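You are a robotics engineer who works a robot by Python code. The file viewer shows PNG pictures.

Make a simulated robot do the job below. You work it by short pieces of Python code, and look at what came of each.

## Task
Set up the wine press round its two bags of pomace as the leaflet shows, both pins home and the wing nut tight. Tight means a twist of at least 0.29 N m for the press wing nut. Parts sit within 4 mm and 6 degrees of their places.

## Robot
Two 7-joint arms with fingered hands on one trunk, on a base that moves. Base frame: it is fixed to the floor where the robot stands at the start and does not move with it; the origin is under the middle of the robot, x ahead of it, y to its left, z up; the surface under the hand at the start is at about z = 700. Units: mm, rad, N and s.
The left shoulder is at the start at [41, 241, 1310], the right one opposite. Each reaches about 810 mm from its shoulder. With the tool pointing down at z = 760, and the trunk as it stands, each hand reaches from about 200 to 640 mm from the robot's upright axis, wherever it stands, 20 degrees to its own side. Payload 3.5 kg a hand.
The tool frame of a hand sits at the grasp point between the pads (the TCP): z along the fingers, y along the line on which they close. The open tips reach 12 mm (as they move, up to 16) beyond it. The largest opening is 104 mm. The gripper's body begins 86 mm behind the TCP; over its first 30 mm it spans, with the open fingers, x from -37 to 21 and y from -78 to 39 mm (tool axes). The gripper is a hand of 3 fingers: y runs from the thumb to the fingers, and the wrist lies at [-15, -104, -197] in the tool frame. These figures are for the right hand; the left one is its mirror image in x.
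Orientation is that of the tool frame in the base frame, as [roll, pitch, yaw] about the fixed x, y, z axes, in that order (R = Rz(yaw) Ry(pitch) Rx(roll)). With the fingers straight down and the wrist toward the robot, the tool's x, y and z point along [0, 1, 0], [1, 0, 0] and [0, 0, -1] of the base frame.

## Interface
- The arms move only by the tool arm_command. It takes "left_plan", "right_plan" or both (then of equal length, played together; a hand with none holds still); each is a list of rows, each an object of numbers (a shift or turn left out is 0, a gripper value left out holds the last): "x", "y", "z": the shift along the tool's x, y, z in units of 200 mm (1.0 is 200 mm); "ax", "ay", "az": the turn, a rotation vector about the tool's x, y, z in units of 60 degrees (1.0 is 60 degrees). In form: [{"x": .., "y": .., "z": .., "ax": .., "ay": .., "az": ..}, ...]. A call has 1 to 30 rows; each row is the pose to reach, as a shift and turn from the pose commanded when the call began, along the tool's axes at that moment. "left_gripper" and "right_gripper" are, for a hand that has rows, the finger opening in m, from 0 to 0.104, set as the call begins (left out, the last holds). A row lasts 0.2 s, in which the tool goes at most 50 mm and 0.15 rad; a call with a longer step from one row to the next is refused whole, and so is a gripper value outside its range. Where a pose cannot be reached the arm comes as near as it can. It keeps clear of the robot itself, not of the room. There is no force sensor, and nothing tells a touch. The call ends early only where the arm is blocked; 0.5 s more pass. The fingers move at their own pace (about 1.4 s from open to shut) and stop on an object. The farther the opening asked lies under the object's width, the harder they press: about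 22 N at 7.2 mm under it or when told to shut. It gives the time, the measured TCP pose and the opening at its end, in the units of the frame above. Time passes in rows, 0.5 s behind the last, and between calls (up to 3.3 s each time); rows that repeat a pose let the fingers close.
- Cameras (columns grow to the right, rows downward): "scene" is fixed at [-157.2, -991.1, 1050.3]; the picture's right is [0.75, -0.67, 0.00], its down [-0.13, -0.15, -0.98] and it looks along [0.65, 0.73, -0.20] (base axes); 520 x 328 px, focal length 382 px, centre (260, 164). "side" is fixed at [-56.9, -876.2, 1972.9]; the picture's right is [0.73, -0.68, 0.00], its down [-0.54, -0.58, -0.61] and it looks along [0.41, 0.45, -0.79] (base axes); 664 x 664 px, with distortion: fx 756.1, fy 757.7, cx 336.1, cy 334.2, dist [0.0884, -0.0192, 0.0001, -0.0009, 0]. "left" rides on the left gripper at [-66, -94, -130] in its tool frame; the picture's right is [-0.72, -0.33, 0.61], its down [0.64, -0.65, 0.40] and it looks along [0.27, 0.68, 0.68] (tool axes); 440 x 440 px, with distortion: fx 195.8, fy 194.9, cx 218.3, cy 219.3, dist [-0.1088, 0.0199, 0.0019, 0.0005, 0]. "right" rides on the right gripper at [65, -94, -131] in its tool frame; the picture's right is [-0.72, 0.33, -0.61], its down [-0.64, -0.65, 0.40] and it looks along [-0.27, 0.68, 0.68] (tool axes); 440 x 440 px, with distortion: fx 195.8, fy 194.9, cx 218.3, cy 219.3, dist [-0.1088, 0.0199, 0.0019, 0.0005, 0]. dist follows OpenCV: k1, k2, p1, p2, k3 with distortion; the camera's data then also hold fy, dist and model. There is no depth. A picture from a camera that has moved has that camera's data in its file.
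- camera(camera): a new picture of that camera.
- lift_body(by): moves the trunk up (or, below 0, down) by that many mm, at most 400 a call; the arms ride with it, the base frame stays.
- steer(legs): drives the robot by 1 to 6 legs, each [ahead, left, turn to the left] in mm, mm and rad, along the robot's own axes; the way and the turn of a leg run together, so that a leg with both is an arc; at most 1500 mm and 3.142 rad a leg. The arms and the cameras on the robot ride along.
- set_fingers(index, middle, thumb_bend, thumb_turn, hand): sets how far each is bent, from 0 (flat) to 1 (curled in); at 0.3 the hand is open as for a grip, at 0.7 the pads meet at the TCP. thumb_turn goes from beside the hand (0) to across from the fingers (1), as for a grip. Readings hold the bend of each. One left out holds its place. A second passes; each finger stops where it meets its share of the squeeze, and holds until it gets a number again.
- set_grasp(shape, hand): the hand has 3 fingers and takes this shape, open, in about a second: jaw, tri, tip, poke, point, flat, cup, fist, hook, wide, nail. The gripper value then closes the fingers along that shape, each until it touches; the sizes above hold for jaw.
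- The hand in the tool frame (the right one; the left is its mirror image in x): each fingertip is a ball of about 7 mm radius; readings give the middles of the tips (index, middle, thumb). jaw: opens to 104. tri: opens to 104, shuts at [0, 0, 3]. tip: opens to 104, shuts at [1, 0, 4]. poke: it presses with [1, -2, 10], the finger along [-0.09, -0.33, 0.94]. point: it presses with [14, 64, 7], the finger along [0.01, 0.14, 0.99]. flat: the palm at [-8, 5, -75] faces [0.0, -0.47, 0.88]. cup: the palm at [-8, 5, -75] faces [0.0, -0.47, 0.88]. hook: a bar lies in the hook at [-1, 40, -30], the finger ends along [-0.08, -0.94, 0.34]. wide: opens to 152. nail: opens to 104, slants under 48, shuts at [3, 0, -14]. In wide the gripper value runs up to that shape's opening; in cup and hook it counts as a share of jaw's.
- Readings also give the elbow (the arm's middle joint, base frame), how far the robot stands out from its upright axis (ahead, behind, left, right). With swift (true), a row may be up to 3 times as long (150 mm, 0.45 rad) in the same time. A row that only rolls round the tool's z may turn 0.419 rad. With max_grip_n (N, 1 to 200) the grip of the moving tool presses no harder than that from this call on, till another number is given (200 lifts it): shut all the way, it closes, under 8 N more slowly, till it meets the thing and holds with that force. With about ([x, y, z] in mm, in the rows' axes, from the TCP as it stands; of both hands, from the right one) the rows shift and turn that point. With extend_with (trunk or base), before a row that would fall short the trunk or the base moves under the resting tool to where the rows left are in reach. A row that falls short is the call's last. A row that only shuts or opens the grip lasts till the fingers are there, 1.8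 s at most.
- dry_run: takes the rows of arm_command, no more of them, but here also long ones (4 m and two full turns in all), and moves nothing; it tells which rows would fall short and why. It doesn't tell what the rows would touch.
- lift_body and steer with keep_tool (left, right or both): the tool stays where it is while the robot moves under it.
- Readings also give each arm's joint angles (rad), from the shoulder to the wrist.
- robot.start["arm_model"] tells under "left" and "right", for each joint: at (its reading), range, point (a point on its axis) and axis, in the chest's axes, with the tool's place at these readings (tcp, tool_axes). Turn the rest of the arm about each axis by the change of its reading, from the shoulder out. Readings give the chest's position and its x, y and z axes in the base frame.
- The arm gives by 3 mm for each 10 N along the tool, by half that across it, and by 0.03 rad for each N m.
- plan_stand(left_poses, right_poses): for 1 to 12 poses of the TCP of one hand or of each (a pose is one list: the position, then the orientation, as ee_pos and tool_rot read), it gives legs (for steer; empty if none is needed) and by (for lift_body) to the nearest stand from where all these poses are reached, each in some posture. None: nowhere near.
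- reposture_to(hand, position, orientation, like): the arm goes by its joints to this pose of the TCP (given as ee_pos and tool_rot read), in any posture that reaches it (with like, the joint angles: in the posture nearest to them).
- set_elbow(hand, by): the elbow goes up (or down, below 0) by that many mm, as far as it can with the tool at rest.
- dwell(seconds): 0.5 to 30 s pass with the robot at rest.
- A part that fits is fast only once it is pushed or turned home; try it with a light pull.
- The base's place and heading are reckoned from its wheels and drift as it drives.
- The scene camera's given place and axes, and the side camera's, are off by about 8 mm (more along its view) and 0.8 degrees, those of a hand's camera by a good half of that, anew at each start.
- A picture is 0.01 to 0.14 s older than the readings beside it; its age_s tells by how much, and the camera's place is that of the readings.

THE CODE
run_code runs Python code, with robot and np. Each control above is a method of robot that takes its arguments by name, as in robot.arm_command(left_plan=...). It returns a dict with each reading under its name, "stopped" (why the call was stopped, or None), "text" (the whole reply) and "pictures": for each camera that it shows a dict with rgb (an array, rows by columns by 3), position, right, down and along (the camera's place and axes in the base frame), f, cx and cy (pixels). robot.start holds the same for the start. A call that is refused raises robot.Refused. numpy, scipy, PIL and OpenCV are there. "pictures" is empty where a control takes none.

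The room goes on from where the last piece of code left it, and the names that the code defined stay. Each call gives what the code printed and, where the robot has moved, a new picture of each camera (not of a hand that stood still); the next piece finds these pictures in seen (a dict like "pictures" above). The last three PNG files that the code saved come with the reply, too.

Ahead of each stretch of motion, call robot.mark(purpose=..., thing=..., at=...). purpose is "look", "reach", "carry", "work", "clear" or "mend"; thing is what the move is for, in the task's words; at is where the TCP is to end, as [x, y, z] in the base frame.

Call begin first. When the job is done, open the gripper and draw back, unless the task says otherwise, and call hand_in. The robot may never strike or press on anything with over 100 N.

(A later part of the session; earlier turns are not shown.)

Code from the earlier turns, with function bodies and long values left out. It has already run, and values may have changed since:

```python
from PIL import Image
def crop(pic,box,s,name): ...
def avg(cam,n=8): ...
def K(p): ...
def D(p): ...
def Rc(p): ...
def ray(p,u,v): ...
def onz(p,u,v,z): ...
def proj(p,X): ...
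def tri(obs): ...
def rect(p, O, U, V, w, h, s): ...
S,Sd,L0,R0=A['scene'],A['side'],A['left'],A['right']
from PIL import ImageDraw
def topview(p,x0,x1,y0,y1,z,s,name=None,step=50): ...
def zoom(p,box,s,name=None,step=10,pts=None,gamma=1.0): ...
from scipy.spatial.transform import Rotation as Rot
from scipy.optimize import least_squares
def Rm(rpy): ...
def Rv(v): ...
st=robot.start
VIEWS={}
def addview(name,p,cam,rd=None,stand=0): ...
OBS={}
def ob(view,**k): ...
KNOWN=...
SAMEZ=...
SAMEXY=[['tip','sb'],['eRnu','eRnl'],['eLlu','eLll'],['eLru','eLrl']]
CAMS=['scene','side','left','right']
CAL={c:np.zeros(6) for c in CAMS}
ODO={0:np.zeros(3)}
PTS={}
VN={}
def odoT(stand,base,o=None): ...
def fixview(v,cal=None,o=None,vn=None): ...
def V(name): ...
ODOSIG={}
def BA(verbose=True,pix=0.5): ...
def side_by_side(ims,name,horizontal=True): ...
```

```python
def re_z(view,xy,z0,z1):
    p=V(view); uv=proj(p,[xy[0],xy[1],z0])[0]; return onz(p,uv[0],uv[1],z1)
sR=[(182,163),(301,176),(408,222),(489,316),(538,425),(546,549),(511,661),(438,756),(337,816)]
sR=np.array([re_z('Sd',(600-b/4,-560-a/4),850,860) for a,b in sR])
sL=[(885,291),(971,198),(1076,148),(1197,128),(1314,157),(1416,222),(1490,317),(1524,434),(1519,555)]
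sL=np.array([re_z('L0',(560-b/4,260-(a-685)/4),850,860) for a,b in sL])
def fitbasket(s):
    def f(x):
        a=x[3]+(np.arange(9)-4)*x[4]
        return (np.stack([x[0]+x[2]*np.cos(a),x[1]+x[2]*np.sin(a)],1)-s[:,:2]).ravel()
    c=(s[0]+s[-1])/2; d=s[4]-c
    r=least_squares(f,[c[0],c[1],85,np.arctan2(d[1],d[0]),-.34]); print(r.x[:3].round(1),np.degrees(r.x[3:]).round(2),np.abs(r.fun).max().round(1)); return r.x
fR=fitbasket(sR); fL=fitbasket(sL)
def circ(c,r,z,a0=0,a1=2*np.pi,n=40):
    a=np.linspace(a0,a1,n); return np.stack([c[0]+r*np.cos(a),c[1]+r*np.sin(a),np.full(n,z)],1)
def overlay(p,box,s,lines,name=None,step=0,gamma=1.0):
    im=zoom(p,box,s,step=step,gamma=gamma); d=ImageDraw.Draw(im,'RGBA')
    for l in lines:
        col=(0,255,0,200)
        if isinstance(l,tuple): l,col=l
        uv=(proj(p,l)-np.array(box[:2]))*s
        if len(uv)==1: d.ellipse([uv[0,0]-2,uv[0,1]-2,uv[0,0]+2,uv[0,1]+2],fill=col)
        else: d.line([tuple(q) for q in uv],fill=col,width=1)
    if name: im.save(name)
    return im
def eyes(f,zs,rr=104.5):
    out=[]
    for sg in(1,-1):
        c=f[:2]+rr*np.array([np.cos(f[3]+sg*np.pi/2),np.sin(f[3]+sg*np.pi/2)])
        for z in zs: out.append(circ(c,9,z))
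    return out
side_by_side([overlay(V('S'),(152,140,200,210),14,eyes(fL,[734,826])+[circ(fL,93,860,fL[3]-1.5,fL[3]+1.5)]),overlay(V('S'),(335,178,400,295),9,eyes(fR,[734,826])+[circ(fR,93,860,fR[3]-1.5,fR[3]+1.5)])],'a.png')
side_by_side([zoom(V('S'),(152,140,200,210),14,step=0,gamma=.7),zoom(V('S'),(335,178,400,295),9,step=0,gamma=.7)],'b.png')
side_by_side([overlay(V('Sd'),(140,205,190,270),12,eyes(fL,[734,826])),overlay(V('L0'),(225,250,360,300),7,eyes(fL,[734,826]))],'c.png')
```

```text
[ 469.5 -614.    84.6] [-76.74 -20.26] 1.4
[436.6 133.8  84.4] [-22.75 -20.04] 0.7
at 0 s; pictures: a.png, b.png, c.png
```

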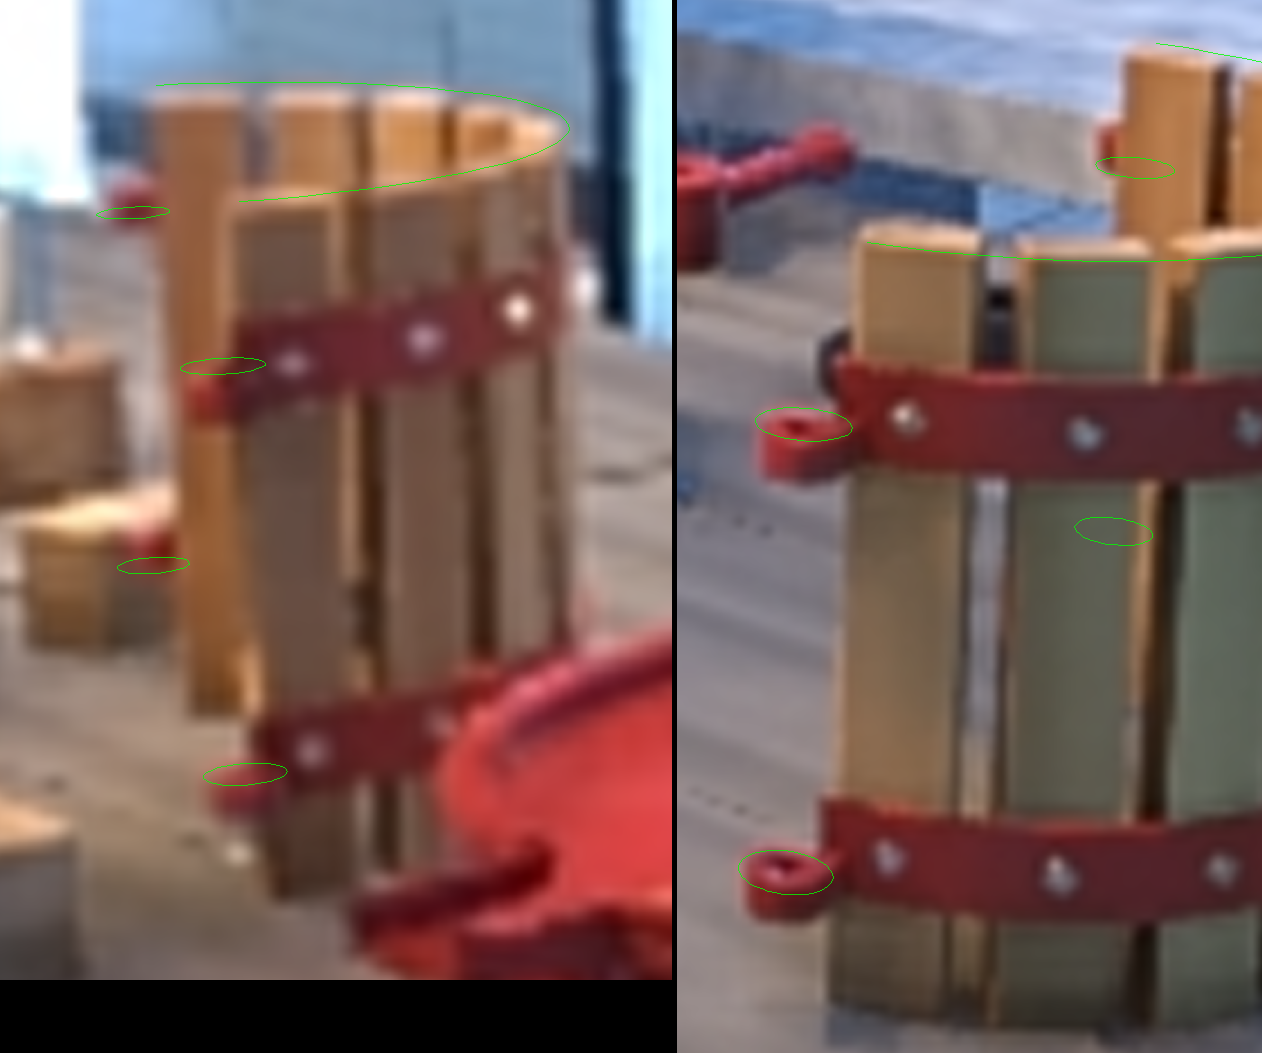

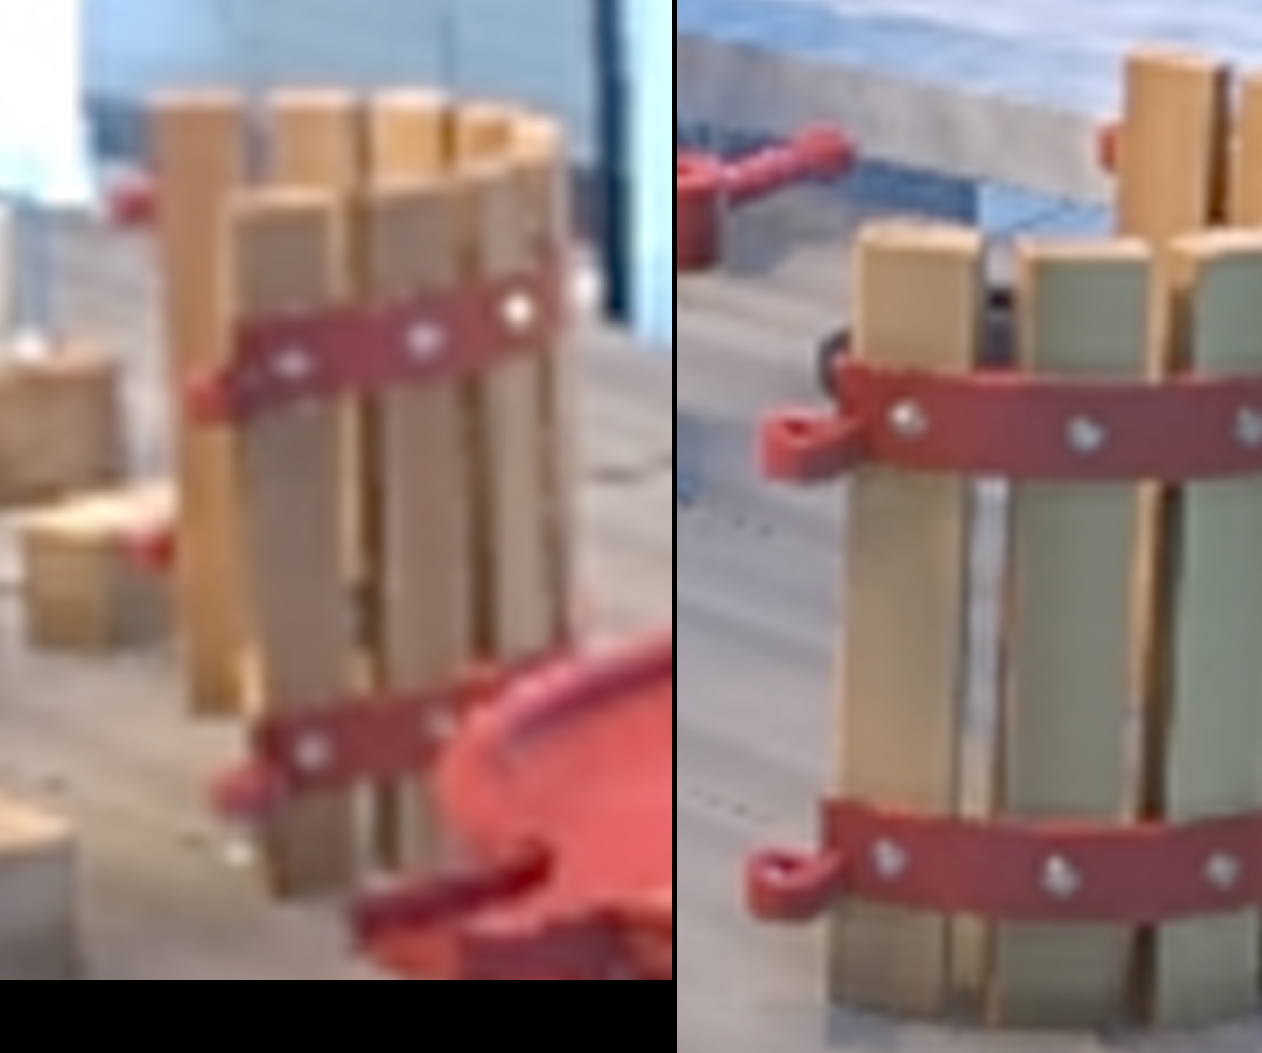

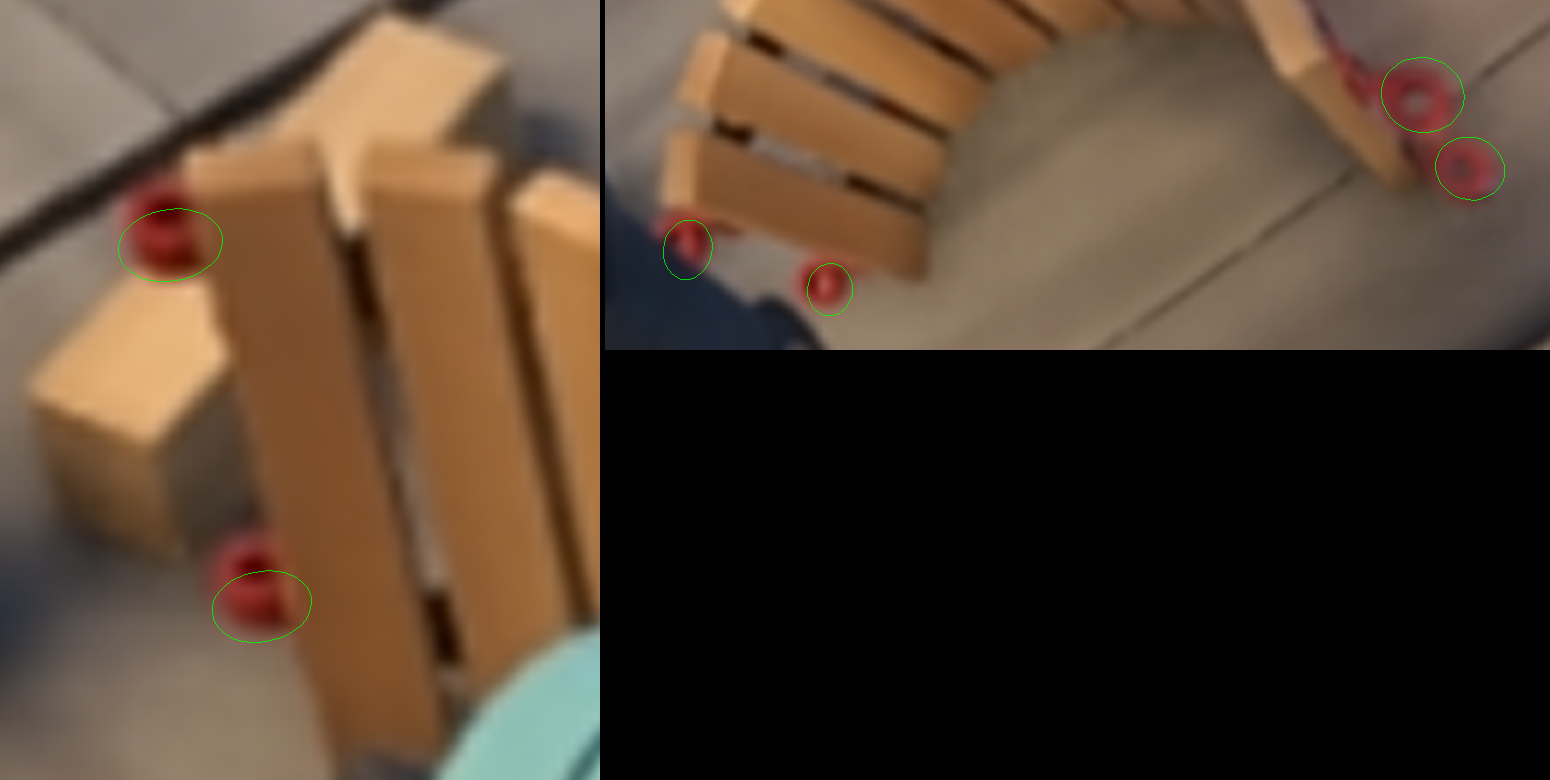

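```python
def Rz(d): return Rv([0,0,np.radians(d)])
def Rx(d): return Rv([np.radians(d),0,0])
def Ry(d): return Rv([0,np.radians(d),0])
R_DOWN=np.array([[0,1,0],[1,0,0],[0,0,-1.]]).T
def ori(yaw,roll=0,pitch=0):
    # yaw: heading of tool y; roll: about tool y ; pitch: about tool x
    return Rz(yaw)@R_DOWN@Ry(roll)@Rx(pitch)
def rpy(R): return Rot.from_matrix(R).as_euler('xyz').tolist()
def pose(p,R): return [float(a) for a in p]+rpy(R)
print(ori(0,30).round(2),ori(0,0,20).round(2))
C=np.array([483.3,-169.5]);PSI=1.6
tests={
 'bag2 thumb flat':([715,228,805],ori(85,-35)),
 'bag2 thumb arc':([715,228,805],ori(-95,35)),
 'bag1 front':([395,305,805],ori(-90,-25)),
 'bag1 back':([352,305,805],ori(90,-25)),
 'place front':([445,-148,865],ori(1.6,-25)),
 'place back':([521,-148,865],ori(1.6,-35)),
 'basket back':([568,-167,907],ori(1.6)),
 'basket back hi':([590,-167,1050],ori(1.6)),
 'basket pick':([514,101,848],ori(-22.7)),
}
for k,(p,R) in tests.items():
    print(k,R[:,2].round(2),robot.plan_stand(left_poses=[pose(p,R)])['text'])
```

```text
[[ 0.    1.    0.  ]
 [ 0.87  0.    0.5 ]
 [ 0.5   0.   -0.87]] [[ 0.    0.94 -0.34]
 [ 1.    0.    0.  ]
 [ 0.   -0.34 -0.94]]
bag2 thumb flat [ 0.57 -0.05 -0.82] legs: []
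by: -300.0
bag2 thumb arc [ 0.57 -0.05 -0.82] legs: []
by: -400.0
bag1 front [-0.42 -0.   -0.91] legs: []
by: -200.0
bag1 back [ 0.42 -0.   -0.91] legs: []
by: 0.0
place front [ 0.01 -0.42 -0.91] legs: []
by: -200.0
place back [ 0.02 -0.57 -0.82] legs: []
by: -200.0
basket back [ 0.  0. -1.] legs: [[75.0, -75.0, 0.0]]
by: -100.0
basket back hi [ 0.  0. -1.] legs: [[75.0, -150.0, 0.0]]
by: 0.0
basket pick [ 0.  0. -1.] legs: []
by: -100.0
at 0 s; pictures: scene, side
```

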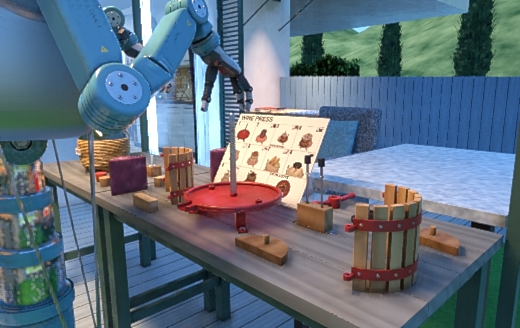

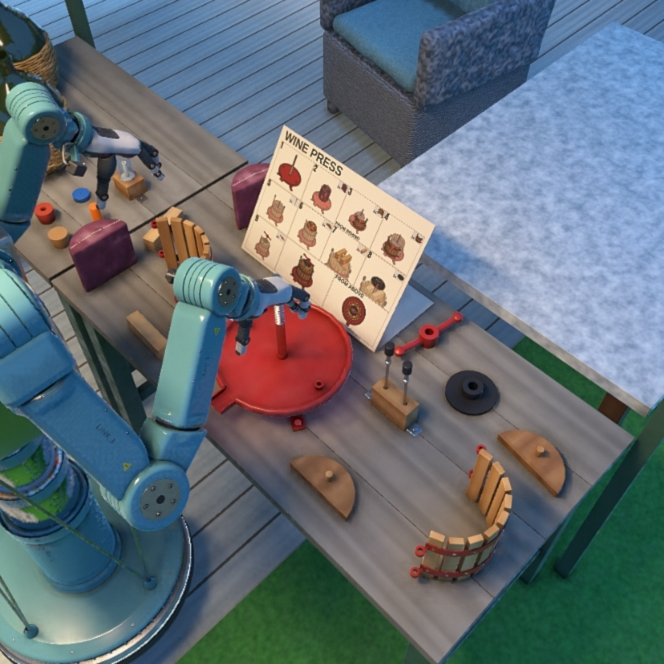

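```python
b=[3.5,2.3]
ls=[circ(b,240,z) for z in(100,150)]+[(circ(b,100,z),(255,255,0,200)) for z in (500,600,700,800)]+[(circ(b,170,z),(255,0,0,200)) for z in (900,1000,1100)]+[(np.array([[270,380,700],[298,-750,700]]),(0,255,255,200))]
overlay(V('S'),(0,0,200,328),4,ls,'a.png',gamma=.7)
overlay(V('Sd'),(0,200,330,664),3,ls,'b.png',gamma=.7)
AM=robot.start['arm_model']
def fk(h,q,chest):
    m=AM[h]; cp,cR=chest
    R=np.eye(3); t=np.zeros(3); pts=[];axs=[]
    for i in range(7):
        a=np.array(m['axis'][i]); a=a/np.linalg.norm(a); p=np.array(m['point'][i])
        pts.append(cp+cR@(R@p+t)); axs.append(cR@R@a)
        Q=Rv(a*(q[i]-m['at'][i])); t=R@(p-Q@p)+t; R=R@Q
    return cp+cR@(R@np.array(m['tcp'])+t), cR@R@np.array(m['tool_axes']).T, np.array(pts),np.array(axs)
def chest_at(x,y,hd,dz):
    Q=Rz(hd); return np.array([x,y,1310.9+dz])+Q@np.array([16.8,-3.4,0]),Q@np.array(robot.start['chest axes']).T
def ik(h,p,R,chest,q0,w=0.02,it=80):
    rg=np.array(AM[h]['range']); q=np.array(q0,float); mid=rg.mean(1); half=(rg[:,1]-rg[:,0])/2
    for k in range(it):
        P_,R_,pts,ax=fk(h,q,chest)
        e=np.concatenate([(np.array(p)-P_)/200,Rot.from_matrix(R@R_.T).as_rotvec()])
        J=np.concatenate([np.cross(ax,P_-pts).T/200,ax.T])
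        free=np.ones(7)
        for _ in range(2):
            Jf=J*free; Ji=Jf.T@np.linalg.inv(Jf@Jf.T+1e-3*np.eye(6))
            g=-w*((q-mid)/half)**5*8*(k<it-15)
            dq=Ji@e+(np.eye(7)-Ji@Jf)@(g*free)
            hit=((q+dq<rg[:,0])|(q+dq>rg[:,1]))&((q<=rg[:,0]+1e-6)|(q>=rg[:,1]-1e-6))
            if not hit.any(): break
            free[hit]=0
        n=np.abs(dq).max()
        q=np.clip(q+dq*min(1,.3/max(n,1e-9)),rg[:,0],rg[:,1])
    P_,R_,pts,ax=fk(h,q,chest)
    return q,np.linalg.norm(P_-p)+200*np.linalg.norm(Rot.from_matrix(R@R_.T).as_rotvec()),pts
ch=chest_at(3.5,2.3,0.05,0)
print(fk('left',st['left_joint angles'],ch)[0],fk('right',st['right_joint angles'],ch)[0],fk('left',st['left_joint angles'],ch)[2][3])
def test(h,T,stand,q=None):
    ch=chest_at(*stand); q=st[h+'_joint angles'] if q is None else q
    for k,(p,R) in T.items():
        q2,e,pts=ik(h,p,R,ch,q)
        print(f'{k:16s} err {e:5.1f} sw {np.linalg.norm(pts[5]-pts[1]):.0f} q',q2.round(2),'elbow',pts[3].round(0))
for s in [(3.5,2.3,0,-200),(70,0,-25,-150),(70,-50,-25,-200)]:
    print(s); test('left',tests,s)
```

```text
[ 392.48   113.431 1057.855] [ 390.411 -265.417 1015.417] [ 137.988  190.563 1027.184]
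(3.5, 2.3, 0, -200)
bag2 thumb flat  err   0.0 sw 571 q [ 1.07 -0.12 -0.25  0.6  -0.63 -1.23  2.06] elbow [308. 197. 975.]
bag2 thumb arc   err  33.3 sw 581 q [ 1.38  0.16 -0.36  0.03  1.26 -1.13 -2.33] elbow [ 337.  277. 1062.]
bag1 front       err   0.0 sw 501 q [ 1.08  0.92 -1.12  1.27  2.   -1.65 -1.14] elbow [ 220.  464. 1014.]
bag1 back        err   0.0 sw 255 q [-0.07 -0.17 -0.09  2.44 -0.86 -1.76  1.33] elbow [ 30. 185. 812.]
place front      err   0.0 sw 424 q [ 1.04 -0.01 -1.22  1.71  0.36 -1.5   1.57] elbow [295. 208. 949.]
place back       err   0.0 sw 466 q [ 1.01  0.01 -1.09  1.49  0.41 -1.17  1.46] elbow [294. 218. 946.]
basket back      err  28.5 sw 566 q [ 1.67 -0.4  -1.72  0.68  1.11 -1.23  1.27] elbow [ 307.   95. 1117.]
basket back hi   err  49.0 sw 574 q [ 1.89 -0.4  -1.5   0.55  1.16 -1.34  1.07] elbow [ 297.   95. 1180.]
basket pick      err   0.0 sw 398 q [ 0.87  0.44 -0.77  1.84  0.62 -1.49  0.49] elbow [258. 350. 930.]
(70, 0, -25, -150)
bag2 thumb flat  err   0.0 sw 433 q [ 0.36  0.02  0.31  1.67 -0.74 -1.4   1.72] elbow [314. 165. 880.]
bag2 thumb arc   err   0.0 sw 480 q [ 0.18  0.84  0.13  1.4   1.45 -1.08 -1.77] elbow [347. 383. 967.]
bag1 front       err   0.0 sw 401 q [-0.7   0.94  0.61  1.82  1.82 -1.62 -1.14] elbow [ 223.  469. 1024.]
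bag1 back        err  52.9 sw 235 q [-0.86  0.04  0.    2.51 -0.85 -1.58  2.2 ] elbow [  8. 304. 953.]
place front      err   0.0 sw 312 q [ 0.2  -0.02 -0.68  2.21 -0.37 -1.69  1.15] elbow [252. 149. 865.]
place back       err   0.0 sw 339 q [ 0.32  0.19 -0.57  2.1  -0.05 -1.43  1.31] elbow [311. 194. 877.]
basket back      err   0.0 sw 443 q [ 0.77 -0.13 -0.6   1.62 -0.28 -1.93  0.91] elbow [373.  61. 950.]
basket back hi   err  13.3 sw 459 q [ 1.02 -0.4  -0.24  1.53 -0.59 -2.01  0.51] elbow [ 370.  -15. 1026.]
basket pick      err   0.0 sw 252 q [-0.03  0.74 -0.11  2.45  0.42 -1.55  0.64] elbow [297. 379. 934.]
(70, -50, -25, -200)
bag2 thumb flat  err   0.0 sw 407 q [ 0.41  0.03  0.47  1.79 -0.69 -1.44  1.48] elbow [330. 116. 836.]
bag2 thumb arc   err   0.0 sw 481 q [ 0.14  0.94  0.26  1.4   1.55 -1.21 -1.79] elbow [346. 357. 941.]
bag1 front       err   0.0 sw 410 q [-0.8   0.94  0.87  1.78  1.89 -1.8  -1.18] elbow [213. 428. 991.]
bag1 back        err 107.0 sw 235 q [-1.03  0.29  0.1   2.51 -0.76 -1.56  2.45] elbow [ 21. 331. 950.]
place front      err   0.0 sw 254 q [ 0.17 -0.09 -0.54  2.44 -0.37 -1.87  0.91] elbow [239.  85. 816.]
place back       err   0.0 sw 288 q [ 0.33  0.27 -0.45  2.31  0.09 -1.61  1.26] elbow [327. 167. 834.]
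basket back      err   0.0 sw 400 q [ 0.7  -0.28 -0.33  1.83 -0.56 -2.01  0.52] elbow [340. -15. 895.]
basket back hi   err  48.8 sw 426 q [ 1.04 -0.4  -0.13  1.7  -0.69 -2.01  0.29] elbow [374. -64. 979.]
basket pick      err   6.1 sw 235 q [-0.22  1.1   0.19  2.51  0.76 -1.41  0.79] elbow [310. 399. 976.]
at 0 s; pictures: a.png, b.png
```

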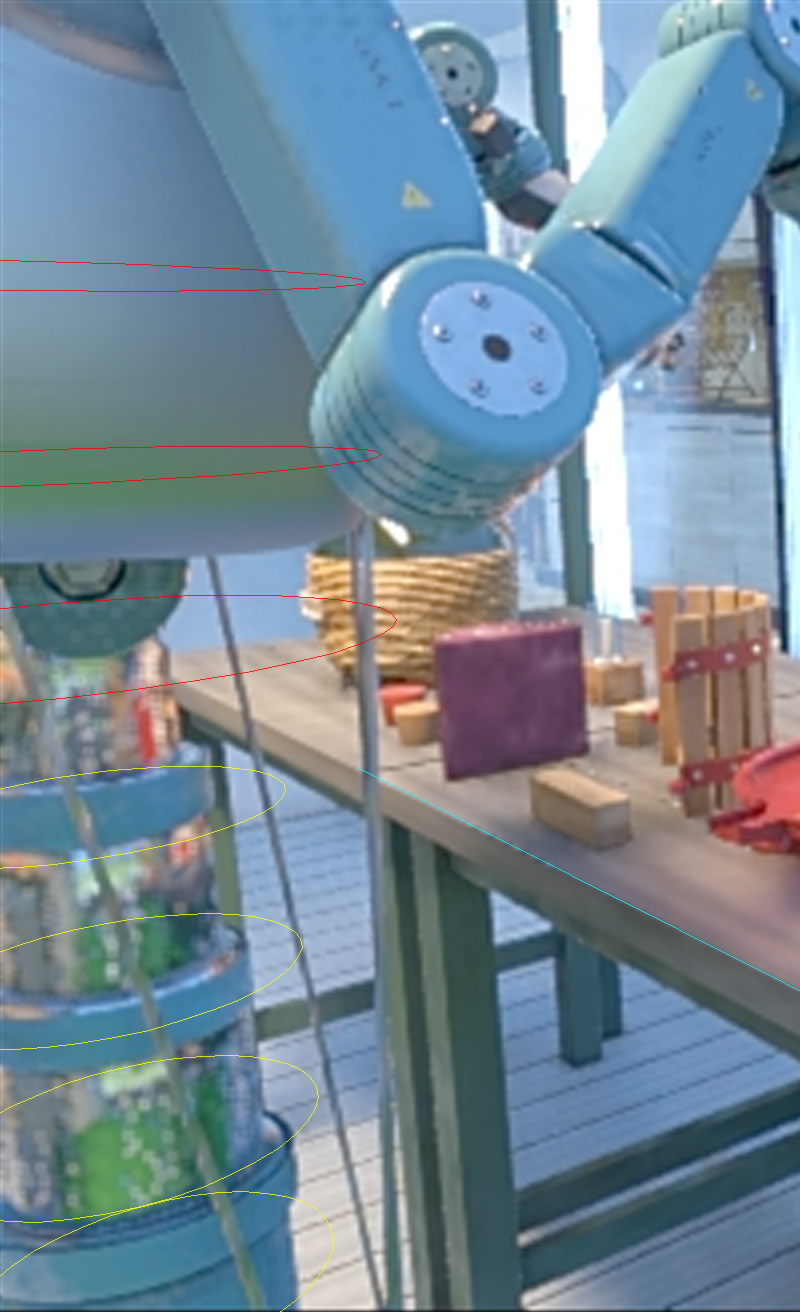

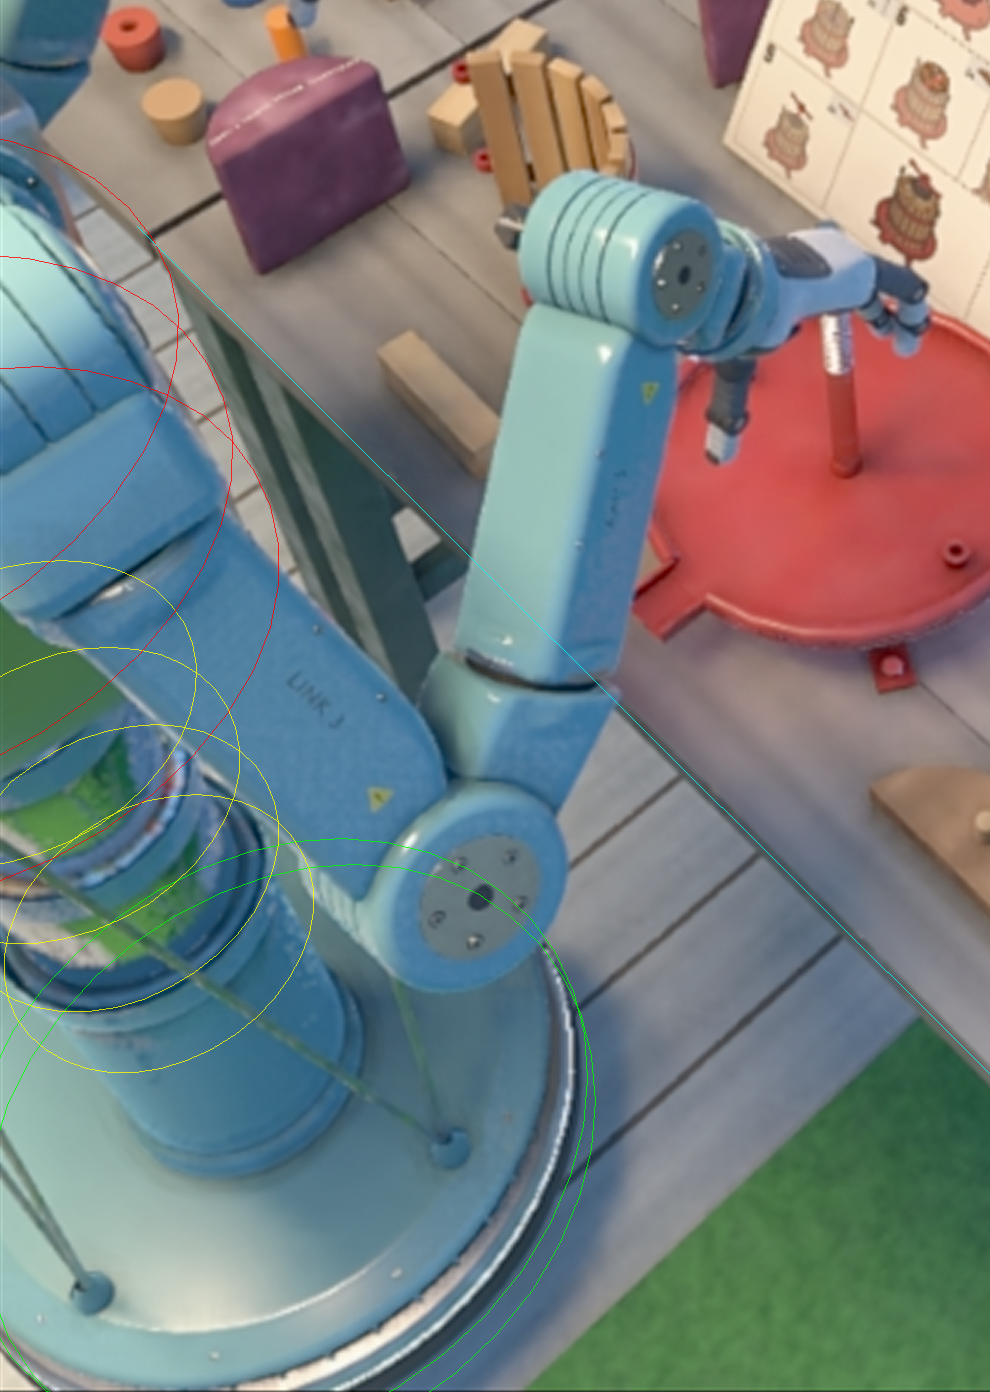

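```python
def planeview(p,O,U,Vv,u0,u1,v0,v1,s,step=20,gamma=1.0):
    im=rect(p,np.array(O)+u0*np.array(U)+v0*np.array(Vv),U,Vv,u1-u0,v1-v0,s)
    if gamma!=1: im=(255*(im/255.)**gamma).astype(np.uint8)
    im=Image.fromarray(im); d=ImageDraw.Draw(im,'RGBA')
    if step:
        for u in range(int(np.ceil(u0/step))*step,int(u1)+1,step):
            d.line([((u-u0)*s,0),((u-u0)*s,im.height)],fill=(255,255,255,60)); d.text(((u-u0)*s+2,2),str(u),fill=(255,255,0,255))
        for v in range(int(np.ceil(v0/step))*step,int(v1)+1,step):
            d.line([(0,(v-v0)*s),(im.width,(v-v0)*s)],fill=(255,255,255,60)); d.text((2,(v-v0)*s+1),str(v),fill=(255,255,0,255))
    return im
pr=np.array(st['right_ee_pos']);Rr=Rm(st['right_tool_rot']);pl=np.array(st['left_ee_pos']);Rl=Rm(st['left_tool_rot'])
side_by_side([planeview(V('S'),pr,Rr[:,1],Rr[:,2],-170,100,-260,30,3,gamma=.7),planeview(V('Sd'),pl,Rl[:,1],Rl[:,2],-170,100,-260,30,3,gamma=.7)],'a.png')
side_by_side([zoom(V('S'),(140,0,270,120),7,gamma=.7,step=0),zoom(V('R0'),(160,140,440,440),2.8,gamma=.7,step=0)],'b.png')
```

```text
at 0 s; pictures: a.png, b.png
```

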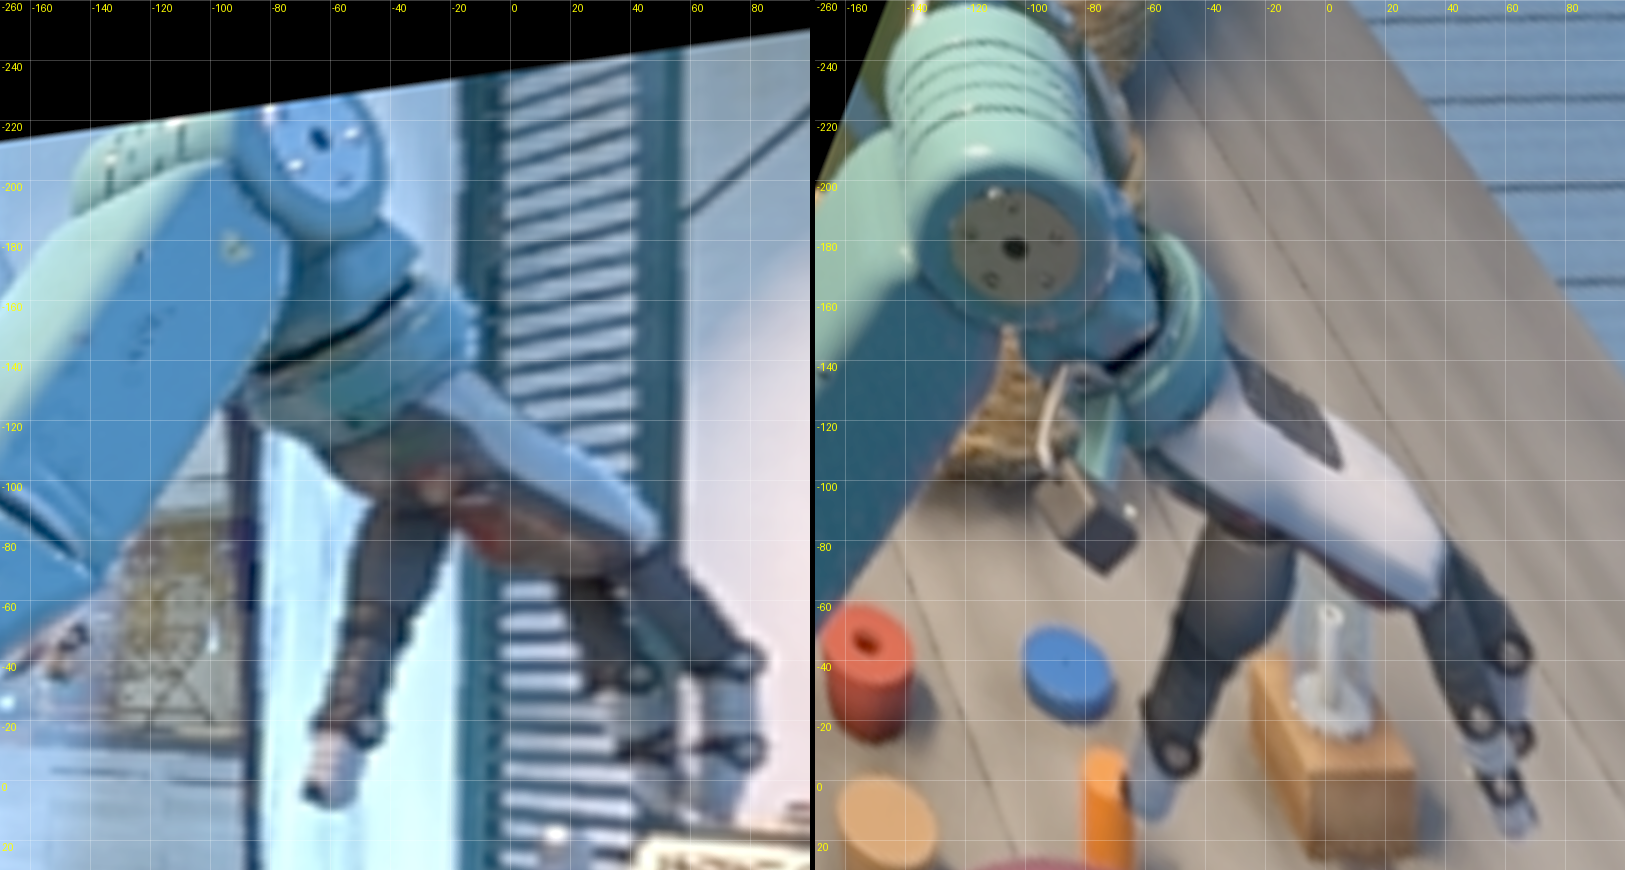

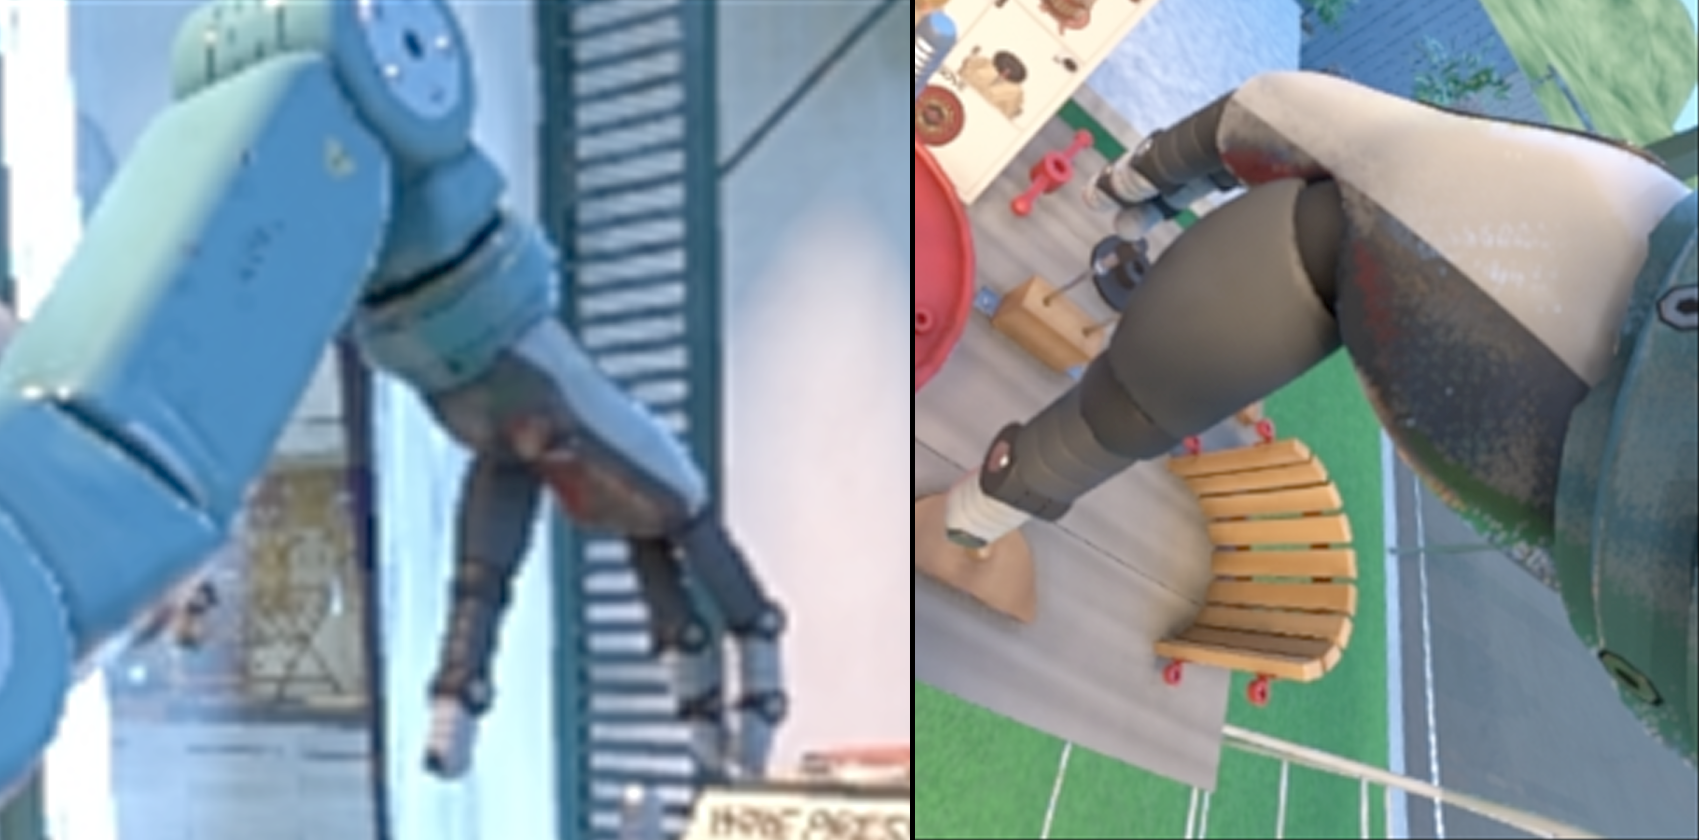

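```python
for n in ['eLll','eLlu','eLru','eLrl','eRfu','orange']: OBS.pop(n); PTS.pop(n)
BA()
side_by_side([topview(V('Sd'),335,435,-500,-325,719,4.5,step=10),topview(V('Sd'),650,750,-725,-550,719,4.5,step=10)],'a.png')
side_by_side([topview(V('R0'),300,640,-330,-10,760,2.6,step=20),topview(V('Sd'),300,640,-330,-10,760,2.6,step=20)],'b.png')
side_by_side([topview(V('Sd'),660,860,-530,-270,705,3.3,step=10),topview(V('Sd'),660,860,-530,-270,730,3.3,step=10)],'c.png')
```

```text
rms px 0.21 big: []
scene [ 1.8 -1.4 -5.1] [0.35 0.39 0.41]
side [-0.1 -6.4  8.5] [ 0.07  0.88 -0.06]
left [-4.5 -0.9 -1.3] [-0.27 -0.45  0.2 ]
right [1.7 3.6 4.4] [-0.02  0.   -0.03]
at 0 s; pictures: a.png, b.png, c.png
```

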